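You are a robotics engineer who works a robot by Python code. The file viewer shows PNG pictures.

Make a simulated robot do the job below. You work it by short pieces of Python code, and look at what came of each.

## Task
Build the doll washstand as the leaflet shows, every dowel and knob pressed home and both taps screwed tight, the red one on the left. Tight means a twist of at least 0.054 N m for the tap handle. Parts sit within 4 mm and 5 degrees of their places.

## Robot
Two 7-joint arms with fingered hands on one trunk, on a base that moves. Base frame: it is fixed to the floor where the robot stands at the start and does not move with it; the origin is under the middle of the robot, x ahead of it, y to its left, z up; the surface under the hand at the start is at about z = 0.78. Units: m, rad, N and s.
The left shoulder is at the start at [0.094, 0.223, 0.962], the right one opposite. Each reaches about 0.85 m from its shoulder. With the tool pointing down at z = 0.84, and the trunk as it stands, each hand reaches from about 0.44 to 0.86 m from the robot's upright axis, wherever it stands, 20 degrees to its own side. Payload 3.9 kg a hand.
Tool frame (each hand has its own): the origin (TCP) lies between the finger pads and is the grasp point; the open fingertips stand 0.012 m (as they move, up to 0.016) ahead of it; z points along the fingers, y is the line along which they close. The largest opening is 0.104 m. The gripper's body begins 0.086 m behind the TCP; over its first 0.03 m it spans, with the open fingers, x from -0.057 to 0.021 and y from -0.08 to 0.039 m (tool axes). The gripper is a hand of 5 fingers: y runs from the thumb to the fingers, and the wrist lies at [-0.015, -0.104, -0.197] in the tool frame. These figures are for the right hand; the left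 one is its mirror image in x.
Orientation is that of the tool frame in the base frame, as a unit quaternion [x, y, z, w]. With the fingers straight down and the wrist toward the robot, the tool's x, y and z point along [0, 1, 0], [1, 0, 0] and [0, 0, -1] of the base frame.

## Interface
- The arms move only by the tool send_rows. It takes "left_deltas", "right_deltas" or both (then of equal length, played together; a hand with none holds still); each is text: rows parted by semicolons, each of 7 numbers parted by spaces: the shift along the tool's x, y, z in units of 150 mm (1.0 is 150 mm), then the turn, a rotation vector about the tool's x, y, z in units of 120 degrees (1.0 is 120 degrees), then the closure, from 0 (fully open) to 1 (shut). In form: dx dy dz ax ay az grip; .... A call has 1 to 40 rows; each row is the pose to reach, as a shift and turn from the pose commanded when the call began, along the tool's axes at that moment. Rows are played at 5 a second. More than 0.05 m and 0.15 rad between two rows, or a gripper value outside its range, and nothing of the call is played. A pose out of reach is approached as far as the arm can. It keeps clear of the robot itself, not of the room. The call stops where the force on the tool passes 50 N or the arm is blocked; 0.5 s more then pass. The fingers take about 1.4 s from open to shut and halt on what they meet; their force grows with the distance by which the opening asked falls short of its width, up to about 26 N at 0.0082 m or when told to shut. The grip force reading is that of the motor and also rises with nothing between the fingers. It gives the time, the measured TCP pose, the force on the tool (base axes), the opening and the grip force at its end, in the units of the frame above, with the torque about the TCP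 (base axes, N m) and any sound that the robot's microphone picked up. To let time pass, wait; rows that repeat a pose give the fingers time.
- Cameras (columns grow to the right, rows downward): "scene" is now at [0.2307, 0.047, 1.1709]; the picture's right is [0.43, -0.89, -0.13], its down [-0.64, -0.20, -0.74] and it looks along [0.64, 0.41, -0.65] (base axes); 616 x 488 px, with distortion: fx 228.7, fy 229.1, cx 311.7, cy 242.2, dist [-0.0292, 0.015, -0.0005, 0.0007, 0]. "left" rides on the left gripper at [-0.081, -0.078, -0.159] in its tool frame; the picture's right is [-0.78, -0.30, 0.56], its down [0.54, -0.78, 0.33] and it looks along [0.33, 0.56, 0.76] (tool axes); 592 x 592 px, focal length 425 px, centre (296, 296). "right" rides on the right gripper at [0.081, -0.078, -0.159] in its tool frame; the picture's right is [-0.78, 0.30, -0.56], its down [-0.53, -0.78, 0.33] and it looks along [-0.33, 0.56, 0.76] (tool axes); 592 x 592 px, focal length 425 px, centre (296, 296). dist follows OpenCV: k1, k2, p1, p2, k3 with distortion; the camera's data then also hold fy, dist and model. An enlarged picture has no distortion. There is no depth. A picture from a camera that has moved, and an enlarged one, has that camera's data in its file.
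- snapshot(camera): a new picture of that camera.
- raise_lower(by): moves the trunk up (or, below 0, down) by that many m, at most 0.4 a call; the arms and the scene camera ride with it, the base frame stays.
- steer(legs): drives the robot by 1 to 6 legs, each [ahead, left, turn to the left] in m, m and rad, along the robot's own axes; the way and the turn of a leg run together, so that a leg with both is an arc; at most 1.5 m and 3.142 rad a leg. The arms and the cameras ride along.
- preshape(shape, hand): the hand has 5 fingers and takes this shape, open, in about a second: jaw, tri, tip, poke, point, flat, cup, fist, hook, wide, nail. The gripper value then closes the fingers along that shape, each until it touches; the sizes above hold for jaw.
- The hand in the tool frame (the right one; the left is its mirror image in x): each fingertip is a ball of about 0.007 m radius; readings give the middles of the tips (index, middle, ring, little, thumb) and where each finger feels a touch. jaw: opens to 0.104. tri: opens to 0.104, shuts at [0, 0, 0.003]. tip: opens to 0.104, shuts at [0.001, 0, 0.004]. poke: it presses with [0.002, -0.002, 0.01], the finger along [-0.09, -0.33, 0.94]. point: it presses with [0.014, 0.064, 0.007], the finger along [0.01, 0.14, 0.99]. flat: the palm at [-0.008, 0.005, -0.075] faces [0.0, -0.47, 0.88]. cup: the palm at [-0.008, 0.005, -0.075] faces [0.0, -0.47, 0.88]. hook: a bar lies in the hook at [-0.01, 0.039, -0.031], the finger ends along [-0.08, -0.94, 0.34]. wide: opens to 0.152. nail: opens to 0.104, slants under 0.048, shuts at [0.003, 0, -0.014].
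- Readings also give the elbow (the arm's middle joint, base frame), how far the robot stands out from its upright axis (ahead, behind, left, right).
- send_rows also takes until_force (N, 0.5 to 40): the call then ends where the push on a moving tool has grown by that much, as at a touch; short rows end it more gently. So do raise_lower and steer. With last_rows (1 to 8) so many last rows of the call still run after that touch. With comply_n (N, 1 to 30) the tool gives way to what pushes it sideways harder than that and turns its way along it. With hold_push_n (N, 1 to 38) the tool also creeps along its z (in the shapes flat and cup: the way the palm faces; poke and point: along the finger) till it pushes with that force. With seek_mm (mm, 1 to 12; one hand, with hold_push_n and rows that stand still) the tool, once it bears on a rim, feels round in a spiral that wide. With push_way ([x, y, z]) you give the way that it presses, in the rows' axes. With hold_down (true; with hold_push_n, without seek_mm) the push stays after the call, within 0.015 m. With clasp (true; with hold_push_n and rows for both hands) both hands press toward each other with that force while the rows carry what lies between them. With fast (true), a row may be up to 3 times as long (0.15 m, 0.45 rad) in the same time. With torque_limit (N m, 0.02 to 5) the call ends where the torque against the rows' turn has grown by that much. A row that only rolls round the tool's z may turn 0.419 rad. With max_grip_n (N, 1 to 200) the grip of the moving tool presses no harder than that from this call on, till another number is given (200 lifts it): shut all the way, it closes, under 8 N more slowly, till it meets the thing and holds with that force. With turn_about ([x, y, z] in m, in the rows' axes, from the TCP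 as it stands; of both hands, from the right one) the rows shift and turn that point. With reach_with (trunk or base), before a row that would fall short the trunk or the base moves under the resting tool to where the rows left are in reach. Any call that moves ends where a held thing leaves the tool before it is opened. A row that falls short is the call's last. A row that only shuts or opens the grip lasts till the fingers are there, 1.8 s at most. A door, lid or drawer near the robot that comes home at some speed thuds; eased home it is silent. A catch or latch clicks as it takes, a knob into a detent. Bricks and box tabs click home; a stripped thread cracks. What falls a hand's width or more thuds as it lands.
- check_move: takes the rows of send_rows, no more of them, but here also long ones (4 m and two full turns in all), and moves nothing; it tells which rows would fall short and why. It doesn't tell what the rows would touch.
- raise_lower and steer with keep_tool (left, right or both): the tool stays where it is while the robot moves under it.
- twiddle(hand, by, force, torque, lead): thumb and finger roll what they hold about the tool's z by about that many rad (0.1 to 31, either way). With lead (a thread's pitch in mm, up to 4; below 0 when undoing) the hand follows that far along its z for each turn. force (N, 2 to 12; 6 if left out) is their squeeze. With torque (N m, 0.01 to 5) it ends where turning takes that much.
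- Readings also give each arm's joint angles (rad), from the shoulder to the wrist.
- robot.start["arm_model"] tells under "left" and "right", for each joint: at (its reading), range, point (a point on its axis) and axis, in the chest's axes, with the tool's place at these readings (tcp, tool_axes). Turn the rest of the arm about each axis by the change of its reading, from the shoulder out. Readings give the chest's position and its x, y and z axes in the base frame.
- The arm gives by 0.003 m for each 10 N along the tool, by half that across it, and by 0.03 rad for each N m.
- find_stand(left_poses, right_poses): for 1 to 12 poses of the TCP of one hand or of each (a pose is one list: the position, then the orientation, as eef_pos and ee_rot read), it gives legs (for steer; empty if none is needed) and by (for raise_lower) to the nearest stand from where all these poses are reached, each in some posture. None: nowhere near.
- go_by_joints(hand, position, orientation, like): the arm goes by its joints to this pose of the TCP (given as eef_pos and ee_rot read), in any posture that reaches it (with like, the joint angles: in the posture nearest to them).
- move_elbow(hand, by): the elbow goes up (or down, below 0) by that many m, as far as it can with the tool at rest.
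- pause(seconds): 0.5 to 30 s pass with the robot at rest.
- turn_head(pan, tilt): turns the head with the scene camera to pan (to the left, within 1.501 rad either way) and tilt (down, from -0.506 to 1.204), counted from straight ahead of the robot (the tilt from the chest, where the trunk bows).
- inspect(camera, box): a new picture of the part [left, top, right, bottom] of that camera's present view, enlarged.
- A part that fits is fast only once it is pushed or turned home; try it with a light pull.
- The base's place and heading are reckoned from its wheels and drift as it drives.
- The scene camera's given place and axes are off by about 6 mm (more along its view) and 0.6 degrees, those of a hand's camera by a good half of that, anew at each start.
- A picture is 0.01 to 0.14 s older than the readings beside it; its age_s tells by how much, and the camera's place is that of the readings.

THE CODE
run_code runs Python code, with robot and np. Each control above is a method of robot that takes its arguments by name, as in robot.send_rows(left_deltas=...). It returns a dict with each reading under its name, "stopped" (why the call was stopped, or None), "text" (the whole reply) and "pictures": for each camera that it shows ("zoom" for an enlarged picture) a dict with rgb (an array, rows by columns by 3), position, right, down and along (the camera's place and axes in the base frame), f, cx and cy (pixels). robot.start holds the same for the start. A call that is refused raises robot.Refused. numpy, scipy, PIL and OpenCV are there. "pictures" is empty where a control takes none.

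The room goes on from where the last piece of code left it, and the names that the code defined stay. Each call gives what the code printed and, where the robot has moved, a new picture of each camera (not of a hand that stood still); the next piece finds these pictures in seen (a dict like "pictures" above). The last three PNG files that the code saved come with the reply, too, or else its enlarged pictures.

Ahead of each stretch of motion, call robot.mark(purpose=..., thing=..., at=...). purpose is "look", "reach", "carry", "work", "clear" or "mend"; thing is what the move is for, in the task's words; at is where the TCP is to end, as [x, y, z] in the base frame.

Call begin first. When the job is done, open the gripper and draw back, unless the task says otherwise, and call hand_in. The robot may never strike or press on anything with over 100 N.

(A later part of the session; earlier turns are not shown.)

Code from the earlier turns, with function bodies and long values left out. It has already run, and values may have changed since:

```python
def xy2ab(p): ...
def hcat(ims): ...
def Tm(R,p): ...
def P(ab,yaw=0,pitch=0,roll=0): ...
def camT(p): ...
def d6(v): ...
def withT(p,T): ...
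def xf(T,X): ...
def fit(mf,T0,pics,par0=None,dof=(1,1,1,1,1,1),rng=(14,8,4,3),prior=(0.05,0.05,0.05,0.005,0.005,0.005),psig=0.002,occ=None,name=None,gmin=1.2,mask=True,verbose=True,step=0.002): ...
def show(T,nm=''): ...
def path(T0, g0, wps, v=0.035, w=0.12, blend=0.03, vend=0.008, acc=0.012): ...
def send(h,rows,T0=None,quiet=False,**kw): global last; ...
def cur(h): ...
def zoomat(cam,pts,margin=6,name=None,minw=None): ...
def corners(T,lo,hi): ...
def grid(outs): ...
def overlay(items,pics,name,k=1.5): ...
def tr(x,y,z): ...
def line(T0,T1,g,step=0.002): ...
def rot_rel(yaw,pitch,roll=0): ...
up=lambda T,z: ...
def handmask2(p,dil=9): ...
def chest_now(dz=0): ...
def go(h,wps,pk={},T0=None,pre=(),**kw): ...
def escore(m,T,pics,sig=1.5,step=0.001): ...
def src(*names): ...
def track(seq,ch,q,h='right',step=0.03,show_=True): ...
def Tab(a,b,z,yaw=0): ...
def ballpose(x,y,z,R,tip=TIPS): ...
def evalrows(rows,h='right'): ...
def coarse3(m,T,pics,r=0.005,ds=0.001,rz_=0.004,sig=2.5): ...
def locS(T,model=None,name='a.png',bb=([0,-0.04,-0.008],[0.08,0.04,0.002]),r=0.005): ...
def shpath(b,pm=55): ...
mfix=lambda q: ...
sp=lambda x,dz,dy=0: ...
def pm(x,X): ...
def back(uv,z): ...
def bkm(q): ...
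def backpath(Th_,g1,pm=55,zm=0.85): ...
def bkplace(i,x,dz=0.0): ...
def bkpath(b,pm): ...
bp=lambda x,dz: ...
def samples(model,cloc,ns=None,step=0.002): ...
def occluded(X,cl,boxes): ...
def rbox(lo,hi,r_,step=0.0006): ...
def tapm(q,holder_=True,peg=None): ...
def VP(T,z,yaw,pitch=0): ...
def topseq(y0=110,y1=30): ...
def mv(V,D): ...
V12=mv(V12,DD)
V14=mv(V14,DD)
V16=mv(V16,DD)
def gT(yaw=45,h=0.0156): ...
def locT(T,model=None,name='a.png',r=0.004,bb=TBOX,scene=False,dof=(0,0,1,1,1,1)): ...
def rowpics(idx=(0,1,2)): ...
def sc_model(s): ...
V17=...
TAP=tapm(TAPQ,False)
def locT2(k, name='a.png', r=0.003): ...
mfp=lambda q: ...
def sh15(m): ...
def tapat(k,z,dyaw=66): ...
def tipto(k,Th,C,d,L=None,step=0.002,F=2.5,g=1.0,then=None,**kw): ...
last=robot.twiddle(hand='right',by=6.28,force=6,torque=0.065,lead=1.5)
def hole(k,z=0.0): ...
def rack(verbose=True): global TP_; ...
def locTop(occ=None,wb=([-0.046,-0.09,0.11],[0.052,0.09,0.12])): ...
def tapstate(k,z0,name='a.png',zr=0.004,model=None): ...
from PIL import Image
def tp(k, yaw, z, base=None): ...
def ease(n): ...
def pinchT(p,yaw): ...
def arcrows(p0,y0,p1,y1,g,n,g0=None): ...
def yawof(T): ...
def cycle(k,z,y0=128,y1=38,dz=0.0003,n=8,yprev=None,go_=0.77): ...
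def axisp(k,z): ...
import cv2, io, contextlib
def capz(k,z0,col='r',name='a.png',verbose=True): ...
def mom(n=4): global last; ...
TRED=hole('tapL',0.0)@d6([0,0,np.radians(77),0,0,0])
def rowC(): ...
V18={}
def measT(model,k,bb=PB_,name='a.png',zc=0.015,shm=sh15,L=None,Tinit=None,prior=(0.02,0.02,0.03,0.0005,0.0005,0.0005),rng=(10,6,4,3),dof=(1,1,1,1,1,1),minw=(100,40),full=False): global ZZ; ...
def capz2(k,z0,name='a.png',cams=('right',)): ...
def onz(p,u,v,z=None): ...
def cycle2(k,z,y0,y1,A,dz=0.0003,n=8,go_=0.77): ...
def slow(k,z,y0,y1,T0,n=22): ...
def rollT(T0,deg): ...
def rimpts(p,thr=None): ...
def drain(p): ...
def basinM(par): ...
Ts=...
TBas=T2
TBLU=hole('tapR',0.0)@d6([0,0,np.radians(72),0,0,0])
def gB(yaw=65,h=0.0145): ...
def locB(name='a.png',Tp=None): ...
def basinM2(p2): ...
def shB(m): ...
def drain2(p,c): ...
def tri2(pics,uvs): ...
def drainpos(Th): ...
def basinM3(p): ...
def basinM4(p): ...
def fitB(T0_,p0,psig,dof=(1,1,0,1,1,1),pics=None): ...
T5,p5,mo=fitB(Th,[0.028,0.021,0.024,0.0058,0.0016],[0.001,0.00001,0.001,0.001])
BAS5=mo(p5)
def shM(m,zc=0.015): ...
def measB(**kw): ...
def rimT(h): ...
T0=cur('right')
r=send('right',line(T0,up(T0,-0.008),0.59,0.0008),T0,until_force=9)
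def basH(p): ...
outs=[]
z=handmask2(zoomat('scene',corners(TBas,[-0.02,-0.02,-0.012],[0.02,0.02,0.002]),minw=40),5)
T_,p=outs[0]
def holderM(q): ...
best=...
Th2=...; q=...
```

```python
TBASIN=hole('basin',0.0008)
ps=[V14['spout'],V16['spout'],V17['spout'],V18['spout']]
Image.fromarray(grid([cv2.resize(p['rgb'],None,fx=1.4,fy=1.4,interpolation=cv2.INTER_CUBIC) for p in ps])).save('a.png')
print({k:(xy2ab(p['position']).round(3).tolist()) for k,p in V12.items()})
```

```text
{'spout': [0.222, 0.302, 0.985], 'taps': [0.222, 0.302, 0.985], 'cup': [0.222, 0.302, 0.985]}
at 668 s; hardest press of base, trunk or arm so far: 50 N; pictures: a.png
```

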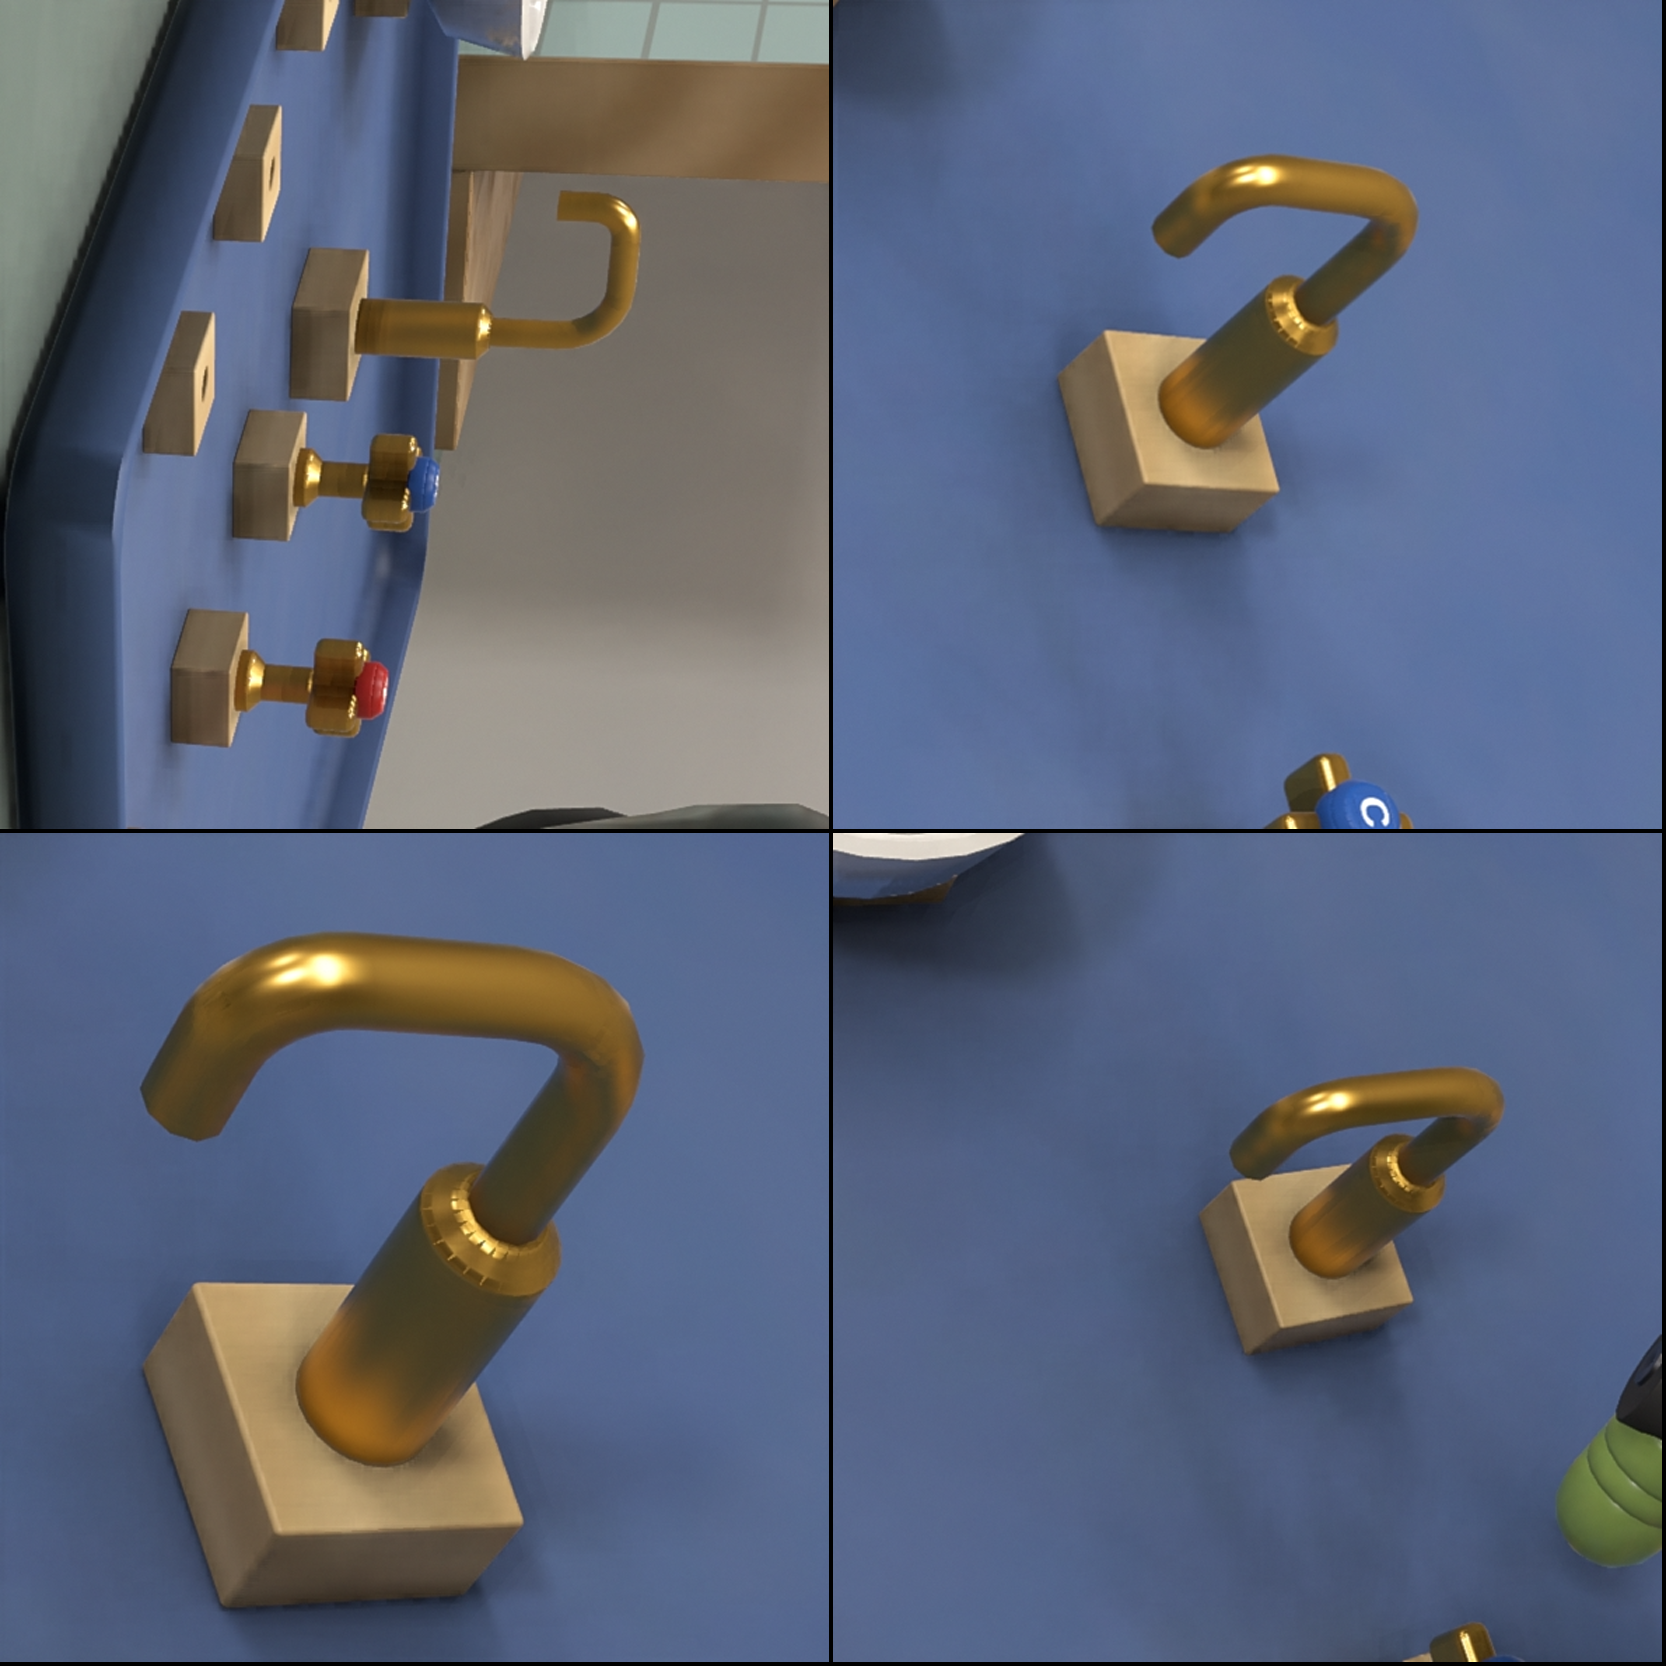

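```python
def spoutM(p,holder=True,peg=0.0):
    rb,hb,rc,hc,rn,H,L,R1,R2,hn,w,t=p
    pts=[(0,hc),(0,H-R1)]+[(-R1+R1*np.cos(a),H-R1+R1*np.sin(a)) for a in np.radians([22.5,45,67.5,90])]+[(-L+R2,H)]+[(-L+R2-R2*np.sin(a),H-R2+R2*np.cos(a)) for a in np.radians([22.5,45,67.5,90])]+[(-L,hn)]
    P3=[np.array([x,0,z]) for x,z in pts];ns=[16,3,3,3,3,12,3,3,3,3,5]
    prof=np.array([(rb,0),(rb,hb),(rc,hc)])
    m=dict(tubes=[(a,b,rn,n) for a,b,n in zip(P3[:-1],P3[1:],ns)],lathes=[dict(prof=prof,rings=[0,1],sil=[0,0,0],org=np.zeros(3))],circles=[([-L,0,hn],[0,0,1],rn*0.97)],
           occ=[dict(prof=prof,org=np.zeros(3)),dict(prof=np.array([(rn*0.95,hc),(rn*0.95,H-R1)]),org=np.zeros(3)),dict(prof=np.array([(rn*0.95,hn),(rn*0.95,H-R2)]),org=np.array([-L,0,0])),dict(rb=(np.array([-L+R2,0,H]),np.array([-R1,0,H]),rn*0.95))])
    if holder: m['boxes']=[([-w,-w,-t],[w,w,0])]
    if peg: pp=np.array([(0.0024,-peg),(0.0024,0)]);m['lathes'].append(dict(prof=pp,rings=[0],sil=[0],org=np.zeros(3)));m['occ'].append(dict(prof=pp,org=np.zeros(3)))
    return m
sp=np.array([0.005,0.021,0.0035,0.023,0.0026,0.048,0.028,0.009,0.008,0.036,0.009,0.01])
TSp=Tab(0.705,0.501,0.7955,-0.8);Tv=[]
ps=[dict(p,nohm=True) for p in ps]
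for p in ps:
    p.pop('mask',None)
    Tv.append(coarse3(spoutM(sp),TSp,[p],r=0.006,ds=0.0005 if p is not ps[0] else 0.001,rz_=0.003 if p is ps[0] else 0))
for it in range(3):
    pv=[]
    for i,p in enumerate(ps):
        Tv[i],_=fit(spoutM(sp),Tv[i],[p],dof=(0,0,0,1,1,1 if i==0 else 0),rng=(10,6,3),step=0.0007,gmin=0.8,verbose=False,mask=False)
        pv.append(withT(p,TSp@np.linalg.inv(Tv[i])@camT(p)))
    T_,sp=fit(spoutM,TSp,pv,par0=sp,dof=(0,0,1,0,0,0),rng=(14,8,4,3) if it==0 else (6,3),step=0.0007,gmin=0.8,psig=0.002,mask=False)
    TSp=T_;Tv=[t@np.linalg.inv(Tm(t[:3,:3],[0,0,0]))@Tm(T_[:3,:3],[0,0,0]) for t in Tv]
for t in Tv: show(t)
overlay([(TSp,spoutM(sp))],pv,'a.png',k=1.4)
```

```text
coarse [ 6. -5. -1.]
coarse [6. 1. 0.]
coarse [ 6. -2.  0.]
coarse [6. 2. 0.]
fit n [387, 317, 234, 299] med [0.62, 0.54, 0.94, 1.08] moved [ 0.   0.  -4.6 -0.  -0.  -0. ] sd [0.   0.   2.84 0.   0.   0.  ] par [ 4.81 21.11  3.5  23.    2.34 48.65 28.13  7.53  9.18 35.96  9.24 10.39]
fit n [388, 313, 223, 297] med [0.49, 0.56, 0.33, 0.44] moved [0.  0.  6.6 0.  0.  0. ] sd [0.   0.   2.08 0.   0.   0.  ] par [ 4.76 21.09  3.5  23.    2.38 48.65 28.05  7.14  8.32 35.87  9.24 10.4 ]
fit n [387, 319, 231, 290] med [0.49, 0.53, 0.33, 0.43] moved [ 0.   0.   0.5 -0.   0.   0. ] sd [0.   0.   2.17 0.   0.   0.  ] par [ 4.75 21.09  3.5  23.    2.39 48.67 28.04  6.83  8.38 35.87  9.25 10.41]
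 ab [0.699  0.4788 0.7971] rpy [ 0.    0.   -0.66]
 ab [0.7113 0.5018 0.7955] rpy [ 0.    0.   -0.66]
 ab [0.7102 0.4983 0.7955] rpy [ 0.    0.   -0.66]
 ab [0.7107 0.5031 0.7955] rpy [ 0.    0.   -0.66]
at 668 s; hardest press of base, trunk or arm so far: 50 N; pictures: a.png
```

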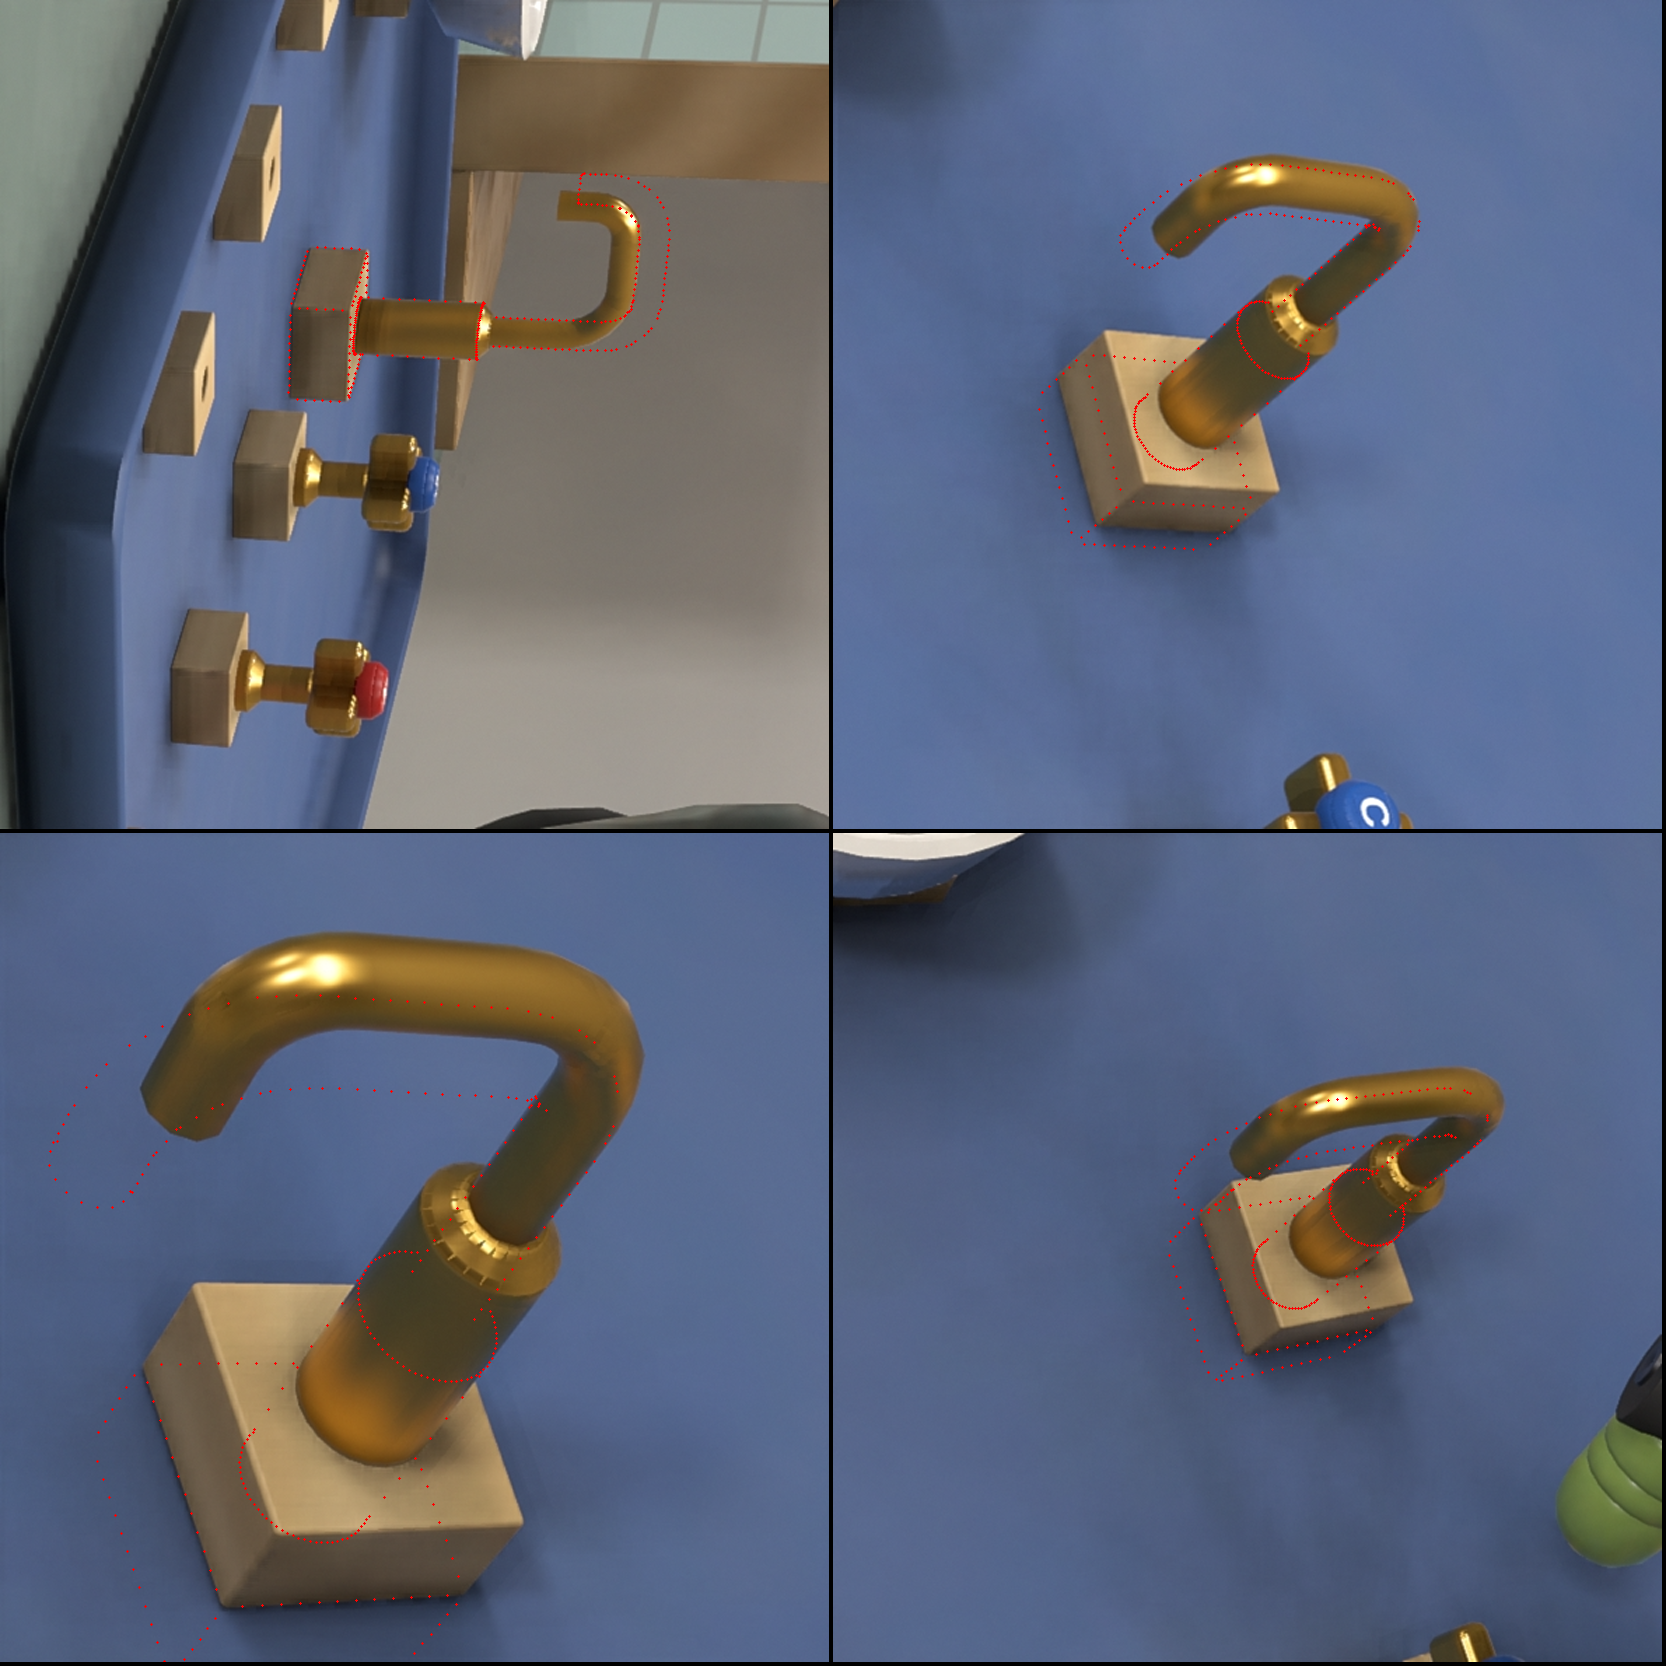

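```python
for i,(u,v) in ((1,(1203-833,410)),(2,(370,1410-833)),(3,(1327-833,1243-833))): print(xy2ab(onz(ps[i],u/1.4,v/1.4,0.7955)))
sp=np.array([0.005,0.0215,0.0035,0.0235,0.0026,0.0455,0.025,0.009,0.008,0.034,0.009,0.01])
TSp=Tab(0.7145,0.503,0.7955,-0.8);Tv=[]
for p in ps:
    Tv.append(coarse3(spoutM(sp),TSp,[p],r=0.005,ds=0.0005 if p is not ps[0] else 0.001,rz_=0.003 if p is ps[0] else 0))
for it in range(4):
    pv=[]
    for i,p in enumerate(ps):
        Tv[i],_=fit(spoutM(sp),Tv[i],[p],dof=(0,0,0,1,1,1 if i==0 else 0),rng=(10,6,3),step=0.0007,gmin=0.8,verbose=False,mask=False,prior=(1,1,1,0.0005,0.0005,0.001))
        pv.append(withT(p,TSp@np.linalg.inv(Tv[i])@camT(p)))
    T_,sp=fit(spoutM,TSp,pv,par0=sp,dof=(0,0,1,0,0,0),rng=(24,14,8,4) if it<2 else (6,3),step=0.0007,gmin=0.8,psig=0.002,mask=False)
    TSp=T_;Tv=[t@np.linalg.inv(Tm(t[:3,:3],[0,0,0]))@Tm(T_[:3,:3],[0,0,0]) for t in Tv]
for t in Tv: show(t)
overlay([(TSp,spoutM(sp))],pv,'a.png',k=1.4)
```

```text
[0.7172 0.5049 0.7955]
[0.7171 0.5037 0.7955]
[0.7174 0.5058 0.7955]
coarse [-1. -3. -1.]
coarse [1. 2. 0.]
coarse [2.5 1.5 0. ]
coarse [2.5 3.5 0. ]
fit n [427, 455, 454, 449] med [1.3, 0.55, 0.64, 0.37] moved [ 0.   0.  -3.5 -0.  -0.  -0. ] sd [0.   0.   1.31 0.   0.   0.  ] par [ 4.99 21.61  3.5  23.5   2.54 45.67 26.17  9.75  5.86 33.6   9.73 11.01]
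fit n [442, 458, 459, 452] med [0.46, 0.62, 0.54, 0.26] moved [ 0.   0.  -0.2  0.   0.   0. ] sd [0.   0.   1.11 0.   0.   0.  ] par [ 4.99 21.82  3.5  23.49  2.52 45.91 26.16  9.89  5.98 33.81  9.72 10.95]
fit n [442, 459, 459, 452] med [0.44, 0.53, 0.46, 0.24] moved [ 0.  0.  1. -0.  0.  0.] sd [0.  0.  1.2 0.  0.  0. ] par [ 4.98 21.9   3.5  23.48  2.52 46.01 26.18  9.89  5.95 33.93  9.72 10.91]
fit n [442, 459, 459, 452] med [0.49, 0.5, 0.42, 0.23] moved [ 0.   0.   0.7 -0.  -0.  -0. ] sd [0.   0.   1.15 0.   0.   0.  ] par [ 4.97 21.95  3.5  23.48  2.52 46.08 26.19  9.91  5.93 34.    9.72 10.86]
 ab [0.7164 0.5037 0.7936] rpy [ 0.    0.   -0.91]
 ab [0.7157 0.5047 0.7955] rpy [ 0.    0.   -0.91]
 ab [0.7167 0.5042 0.7955] rpy [ 0.    0.   -0.91]
 ab [0.7171 0.5061 0.7955] rpy [ 0.    0.   -0.91]
at 668 s; hardest press of base, trunk or arm so far: 50 N; pictures: a.png
```

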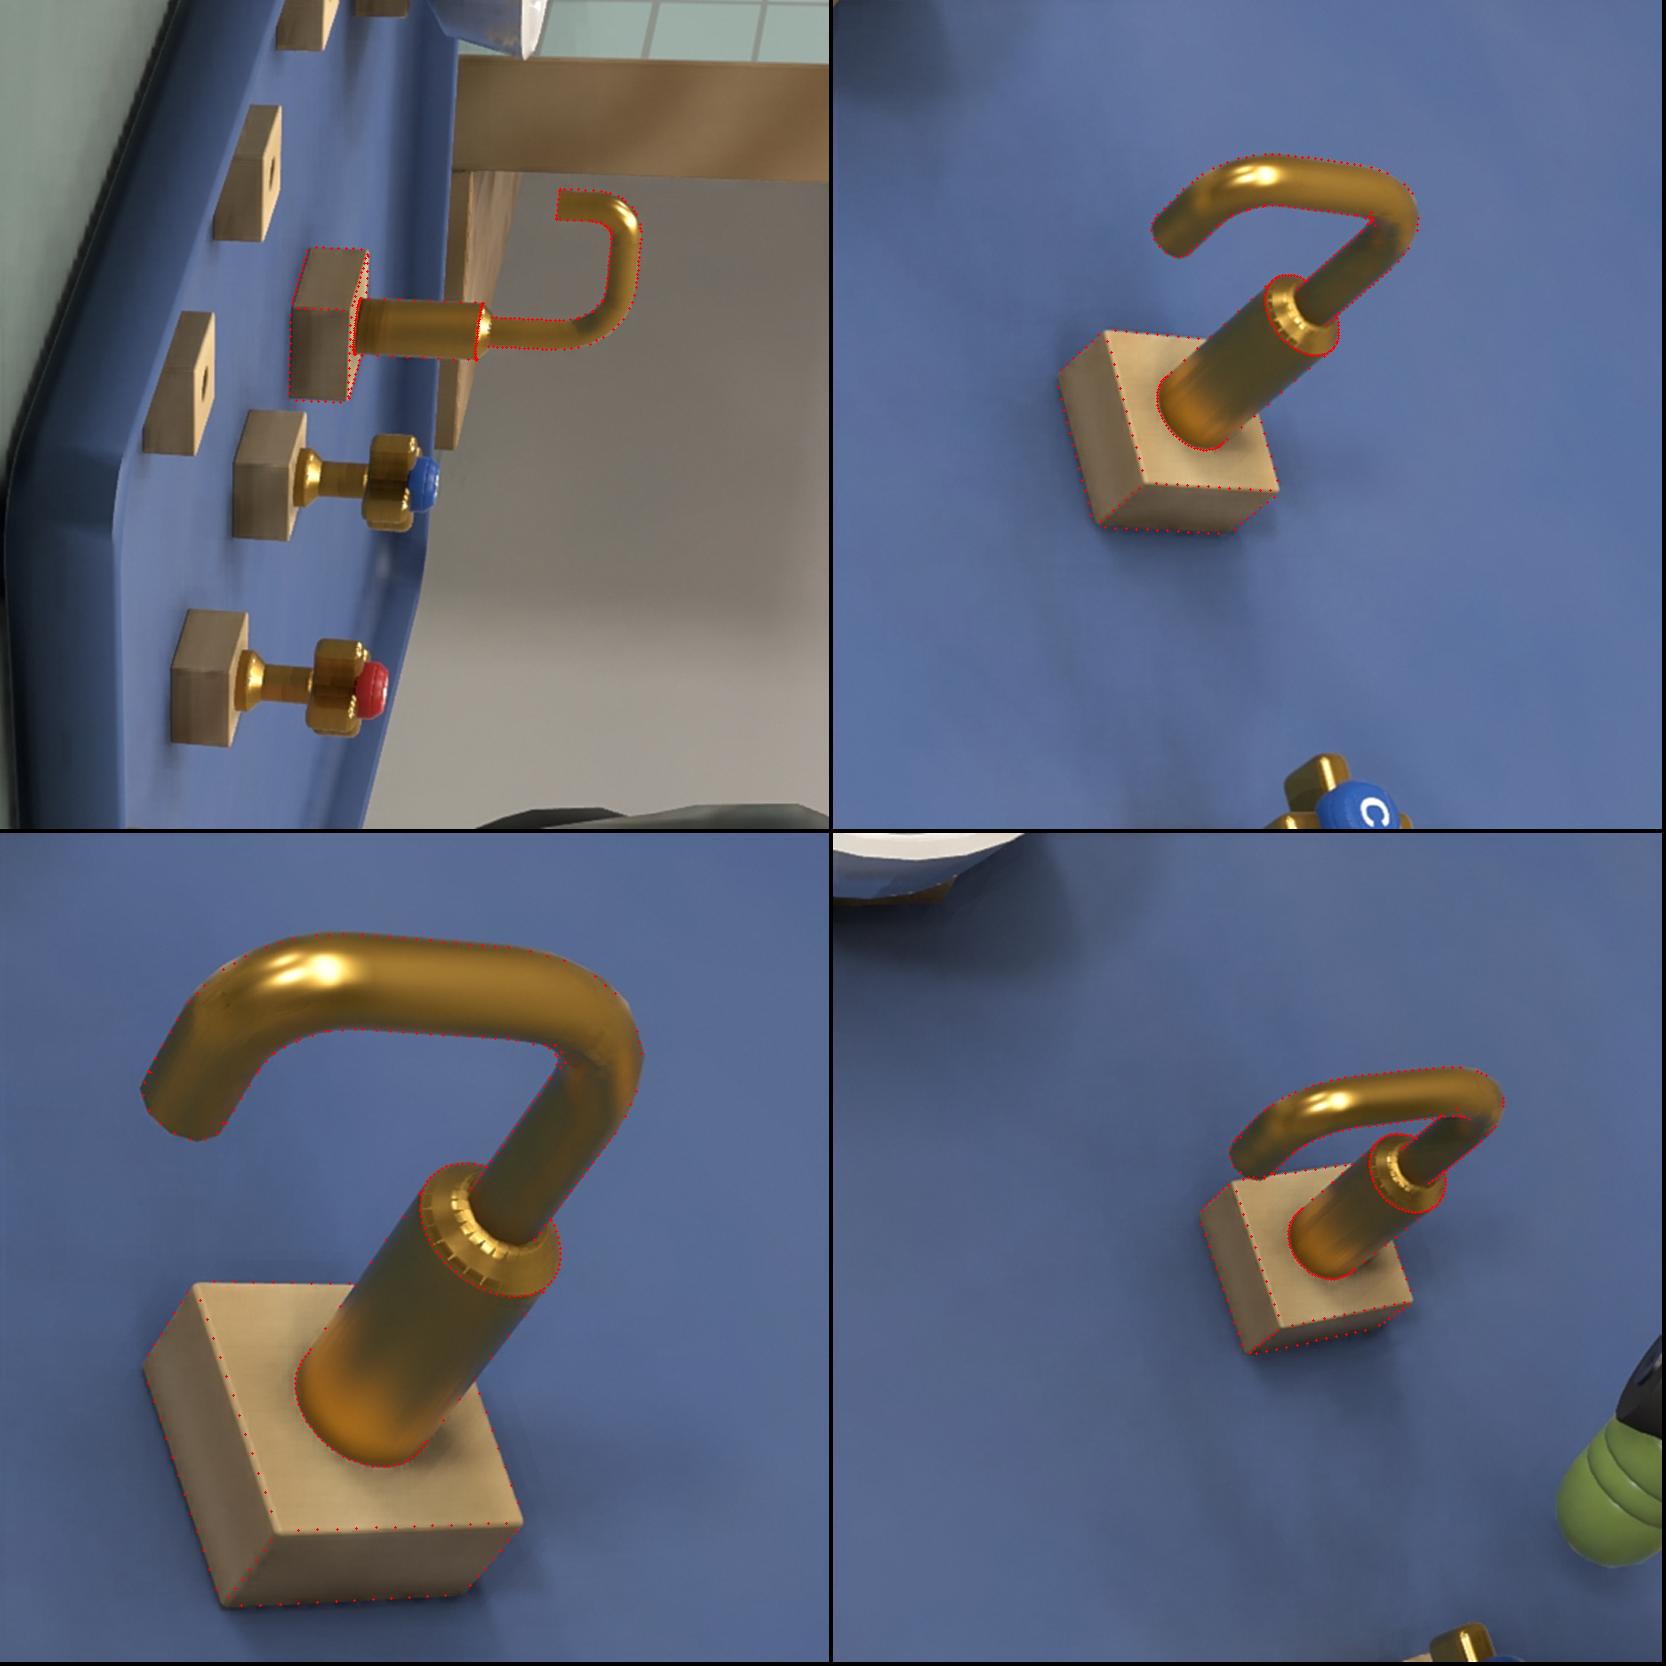

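```python
SPP=sp.copy();TSp=Tv[3]@tr(0,0,0.001);SPH=spoutM(SPP);SPO=spoutM(SPP,False);SPG=spoutM(SPP,False,0.008)
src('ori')
ch=chest_now();q=np.array(last['right_joint angles'])
for yaw,roll in ((90,0),(80,0),(70,0),(60,0),(80,15),(80,-15),(70,15),(70,-15)):
    w,_,o=track([('up',P([0.48,0.495,0.975],64)),('mid',P([0.61,0.5,0.975],(64+yaw)/2,0,roll/2)),('hover',P([0.717,0.505,0.87],yaw,0,roll)),('grasp',P([0.717,0.505,0.832],yaw,0,roll)),('lift',P([0.70,0.505,0.9],yaw,0,roll)),('over',P([0.56,0.495,0.99],yaw,0,roll)),('place',P([0.512,0.494,0.951],yaw,0,roll))],ch,q,show_=False)
    print(yaw,roll,round(w,2),[(nm,round(m[0],2),int(m[1]),round(sv,3)) for nm,m,ez,sv in o[2:]])
```

```text
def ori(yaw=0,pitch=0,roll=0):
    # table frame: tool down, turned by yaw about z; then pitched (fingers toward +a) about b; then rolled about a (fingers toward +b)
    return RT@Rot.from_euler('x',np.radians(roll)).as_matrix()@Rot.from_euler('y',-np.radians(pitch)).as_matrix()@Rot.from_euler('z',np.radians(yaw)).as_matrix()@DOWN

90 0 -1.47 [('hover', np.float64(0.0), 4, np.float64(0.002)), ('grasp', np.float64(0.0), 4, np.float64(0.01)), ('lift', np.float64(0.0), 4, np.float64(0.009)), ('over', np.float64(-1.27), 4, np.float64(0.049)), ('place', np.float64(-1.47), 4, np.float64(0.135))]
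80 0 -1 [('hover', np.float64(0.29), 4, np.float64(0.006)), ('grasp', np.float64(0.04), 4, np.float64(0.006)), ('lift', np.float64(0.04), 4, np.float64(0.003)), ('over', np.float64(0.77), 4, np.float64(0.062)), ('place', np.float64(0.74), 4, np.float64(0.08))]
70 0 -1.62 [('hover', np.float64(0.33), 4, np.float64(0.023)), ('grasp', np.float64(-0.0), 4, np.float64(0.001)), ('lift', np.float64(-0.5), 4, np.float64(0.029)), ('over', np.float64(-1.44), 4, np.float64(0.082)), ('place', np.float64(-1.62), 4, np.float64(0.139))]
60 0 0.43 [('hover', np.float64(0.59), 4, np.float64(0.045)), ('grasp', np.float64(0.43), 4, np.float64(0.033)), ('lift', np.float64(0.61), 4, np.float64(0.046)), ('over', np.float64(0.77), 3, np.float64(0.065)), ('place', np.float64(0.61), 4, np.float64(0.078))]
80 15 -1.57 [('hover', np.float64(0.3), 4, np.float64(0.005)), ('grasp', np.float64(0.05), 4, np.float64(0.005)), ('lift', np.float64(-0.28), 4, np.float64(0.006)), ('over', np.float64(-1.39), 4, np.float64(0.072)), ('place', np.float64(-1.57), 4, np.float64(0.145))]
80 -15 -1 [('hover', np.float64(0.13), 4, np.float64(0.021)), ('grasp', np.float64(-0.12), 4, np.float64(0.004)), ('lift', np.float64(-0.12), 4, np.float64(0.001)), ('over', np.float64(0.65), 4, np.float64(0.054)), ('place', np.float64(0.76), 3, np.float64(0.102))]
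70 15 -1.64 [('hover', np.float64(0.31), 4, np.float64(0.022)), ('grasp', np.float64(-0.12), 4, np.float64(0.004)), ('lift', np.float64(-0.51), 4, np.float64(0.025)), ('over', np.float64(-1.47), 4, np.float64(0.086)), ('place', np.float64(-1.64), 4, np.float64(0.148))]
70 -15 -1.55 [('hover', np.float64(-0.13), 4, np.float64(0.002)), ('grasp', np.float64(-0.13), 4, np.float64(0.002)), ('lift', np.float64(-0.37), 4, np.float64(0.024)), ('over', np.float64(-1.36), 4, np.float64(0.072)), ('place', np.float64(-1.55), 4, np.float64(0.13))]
at 668 s; hardest press of base, trunk or arm so far: 50 N; pictures: none, as the robot has not moved
```

```python
for yaw,pitch in ((90,12),(90,15),(90,20),(90,25)):
    w,_,o=track([('up',P([0.48,0.495,0.975],64)),('mid',P([0.61,0.5,0.975],80,pitch*0.7)),('hover',P([0.712,0.505,0.87],yaw,pitch)),('grasp',P([0.716,0.505,0.832],yaw,pitch)),('lift',P([0.70,0.505,0.9],yaw,pitch)),('over',P([0.56,0.495,0.99],yaw,pitch)),('place',P([0.512,0.494,0.951],yaw,pitch))],ch,q,show_=pitch==20)
    print(yaw,pitch,round(w,2),[(nm,round(float(m[0]),2),int(m[1]),round(float(sv),3)) for nm,m,ez,sv in o[2:]])
```

```text
90 12 0.1 [('hover', 0.51, 4, 0.041), ('grasp', 0.1, 4, 0.009), ('lift', 0.46, 4, 0.037), ('over', 0.83, 4, 0.071), ('place', 0.65, 4, 0.072)]
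90 15 0.42 [('hover', 0.63, 4, 0.05), ('grasp', 0.42, 4, 0.032), ('lift', 0.6, 4, 0.048), ('over', 0.79, 4, 0.07), ('place', 0.61, 4, 0.07)]
up       q [ 1.6   1.27 -1.74  2.01  1.25 -0.82  0.42] m 0.50 j4 sv 0.085 elbow [0.38 0.1  1.22] 
mid      q [ 1.58  1.14 -1.73  1.56  1.59 -0.69 -0.4 ] m 0.58 j4 sv 0.072 elbow [0.4  0.14 1.21] 
hover    q [ 1.28  0.82 -1.54  0.82  2.05 -0.68 -1.31] m 0.78 j4 sv 0.058 elbow [0.42 0.23 1.15] 
grasp    q [ 1.19  0.74 -1.49  0.66  2.12 -0.68 -1.45] m 0.63 j4 sv 0.049 elbow [0.42 0.26 1.12] 
lift     q [ 1.35  0.9  -1.61  0.98  1.98 -0.67 -1.17] m 0.76 j4 sv 0.056 elbow [0.42 0.21 1.17] 
over     q [ 1.66  1.23 -1.79  1.79  1.46 -0.71 -0.4 ] m 0.72 j4 sv 0.065 elbow [0.39 0.11 1.22] 
place    q [ 1.59  1.26 -1.84  1.96  1.2  -0.64 -0.14] m 0.55 j4 sv 0.068 elbow [0.39 0.1  1.21] 
90 20 0.5 [('hover', 0.78, 4, 0.058), ('grasp', 0.63, 4, 0.049), ('lift', 0.76, 4, 0.056), ('over', 0.72, 4, 0.065), ('place', 0.55, 4, 0.068)]
90 25 0.5 [('hover', 0.82, 3, 0.056), ('grasp', 0.77, 4, 0.052), ('lift', 0.87, 5, 0.055), ('over', 0.65, 4, 0.056), ('place', 0.5, 4, 0.068)]
at 668 s; hardest press of base, trunk or arm so far: 50 N; pictures: none, as the robot has not moved
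```

```python
NT=np.array([0.0007,0,0.0037])
def gN(h=0.0315,pitch=20): R=rot_rel(90,pitch);return Tm(R,np.array([0,0,h])-R@NT)
PLACED=[(TRED,dict(occ=TAP['occ'])),(TBLU,dict(occ=TAP['occ'])),(TBASIN,dict(occ=BAS5['occ']))]
T0=cur('right');Th_=up(TSp@gN(),0.024)
wps=[(up(T0,0.028),0.6,0.015),(P([0.60,0.5,0.975],78,11),0.68,0.04),(up(Th_,0.045),0.74,0.035),(Th_,0.74,0.015)]
rows=path(T0,0.59,wps);print(len(rows),evalrows(rows))
for T_,g in rows[::2]: print(xy2ab(T_[:3,3]),round(yawof(T_)),round(g,2))
robot.mark(purpose='reach',thing='spout',at=[float(v) for v in (TSp@gN())[:3,3]])
r=go('right',wps,T0=T0);print(r['right_fingertips'])
SB_=([-0.03,-0.011,-0.012],[0.011,0.011,0.05])
def locSp(Tp,name='a.png',r=0.004):
    z=handmask2(zoomat('right',corners(Tp,*SB_),minw=100),15)
    T=coarse3(SPH,Tp,[z],r=r,ds=0.0005,rz_=0)
    T,_=fit(SPH,T,[z],dof=(0,0,1,1,1,1),rng=(10,6,3),step=0.0006,gmin=0.8,prior=(1,1,0.01,0.002,0.002,0.002));show(T,'spout');overlay([(T,SPH)],[z],name,k=1.3)
    print('pinch point',(xf(np.linalg.inv(T)@cur('right'),NT[None])*1000).round(2));return T
T=locSp(TSp)
```

```text
14 (np.float64(0.47084320535175594), np.float64(1.1379073785648495), np.float64(0.24165164727297928), array([ 1.2452,  0.7841, -1.5253,  0.7508,  2.0663, -0.6702, -1.3415]))
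[0.4723 0.4951 0.9592] 64 0.59
[0.4909 0.4958 0.9746] 66 0.61
[0.5591 0.4984 0.975 ] 74 0.65
[0.6255 0.5013 0.9587] 81 0.69
[0.6819 0.5043 0.9227] 86 0.72
[0.7137 0.506  0.8952] 89 0.74
[0.7165 0.5061 0.868 ] 89 0.74
elbow z 1.21 1.22 1.22 1.21 1.18 1.16 1.15 1.14 | least margin 0.47 j4
t 671.2 stopped: None base [-0.1534, 0.4119, 0.927]
right pos [0.5675, 0.6639, 0.8522] ab [0.7141 0.5029 0.8522] q [-0.109, 0.98, 0.015, 0.168] F [0.0, -0.4, 0.4] M [0.01, -0.03, 0.01] open 0.0241 gf 0.1 j [1.225, 0.805, -1.484, 0.782, 2.011, -0.679, -1.299]
  > right joints allow a turn about the tool's z of: [0.175, -0.349]
  > hardest press of base, trunk or arm so far: 50 N
  > stops so far: 1
   rows 14 err mm [-1.  -3.5 -2.2] mrad [10.  9.  9.]
elbow [0.4198 0.2403 1.1343]
[[-0.0001, 0.0213, 0.0039], [-0.0087, -0.0045, -0.0485], [-0.0252, -0.0075, -0.0551], [-0.0372, -0.0079, -0.0617], [-0.0002, -0.0209, 0.0036]]
coarse [-2.  -1.5  0. ]
fit n [491] med [0.25] moved [ 0.   0.   2.6  0.3  0.  -0.4] sd [0.   0.   1.3  0.11 0.07 0.15] par []
spout ab [0.7153 0.5047 0.7961] rpy [ 0.    0.   -0.76]
pinch point [[ 0.77 -2.08 53.71]]
at 671 s; hardest press of base, trunk or arm so far: 50 N; pictures: scene, right, a.png
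```

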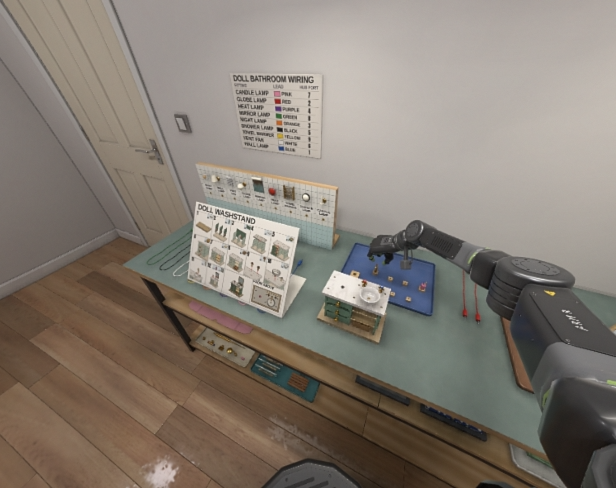

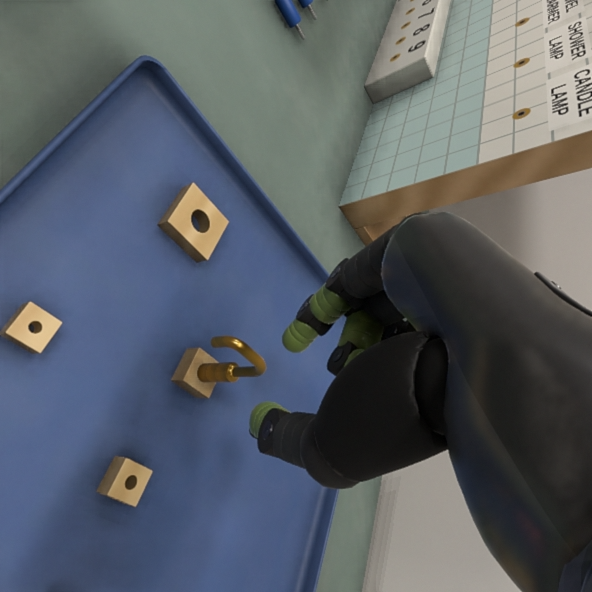

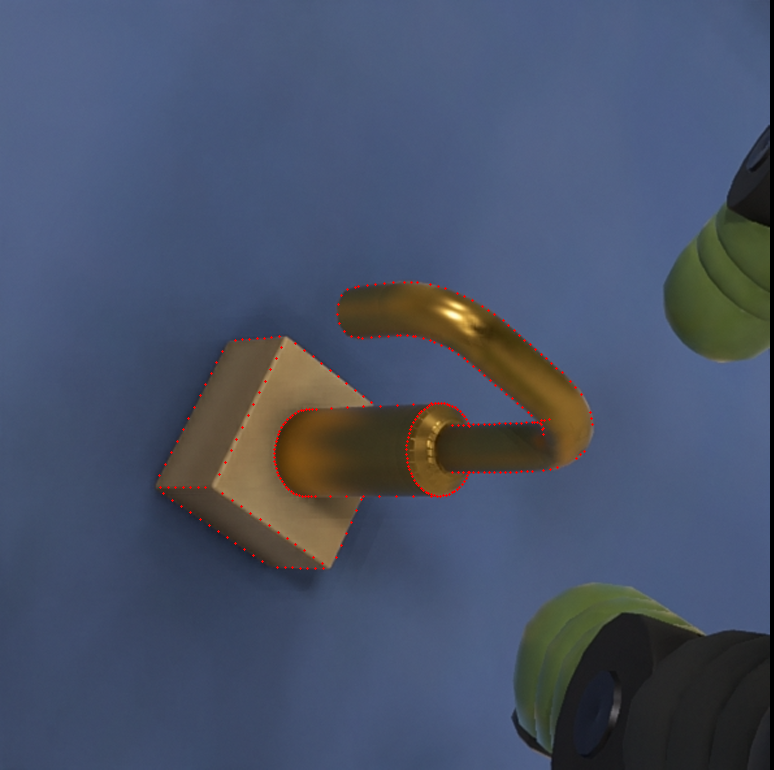

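```python
T0=cur('right');T1=T@gN(0.032)
Tm1=T1.copy();Tm1[2,3]=T1[2,3]+0.012
rows=line(T0,Tm1,0.76,0.004)+line(Tm1,T1,0.8,0.004)
r=send('right',rows,T0,until_force=2.5);print(r['right_fingertips'])
T=locSp(T,r=0.003)
z2=zoomat('scene',corners(T,[-0.03,-0.04,-0.012],[0.03,0.04,0.07]),minw=40);Image.fromarray(cv2.resize(z2['rgb'],None,fx=1.4,fy=1.4,interpolation=cv2.INTER_CUBIC)).save('b.png')
```

```text
t 673.0 stopped: None base [-0.1534, 0.4119, 0.927]
right pos [0.5687, 0.6663, 0.8306] ab [0.7159 0.5049 0.8306] q [-0.117, 0.977, 0.02, 0.176] F [-0.1, 0.1, 0.3] M [0.01, 0.03, -0.02] open 0.0201 gf 0.1 j [1.18, 0.759, -1.47, 0.702, 2.08, -0.654, -1.415]
  > right joints allow a turn about the tool's z of: [0.349, -0.175]
  > hardest press of base, trunk or arm so far: 50 N
  > stops so far: 1
[[0.0002, 0.0171, 0.0041], [-0.0091, -0.0044, -0.0465], [-0.0252, -0.0075, -0.0551], [-0.0372, -0.0079, -0.0617], [-0.0008, -0.0181, 0.0025]]
coarse [ 1.5 -0.5  0. ]
fit n [481] med [0.36] moved [ 0.   0.  -4.3 -0.1 -0.2  0.2] sd [0.   0.   1.53 0.13 0.08 0.14] par []
spout ab [0.7167 0.504  0.7962] rpy [ 0.    0.   -1.01]
pinch point [[ 0.52  0.12 31.27]]
at 673 s; hardest press of base, trunk or arm so far: 50 N; pictures: scene, right, a.png, b.png
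```

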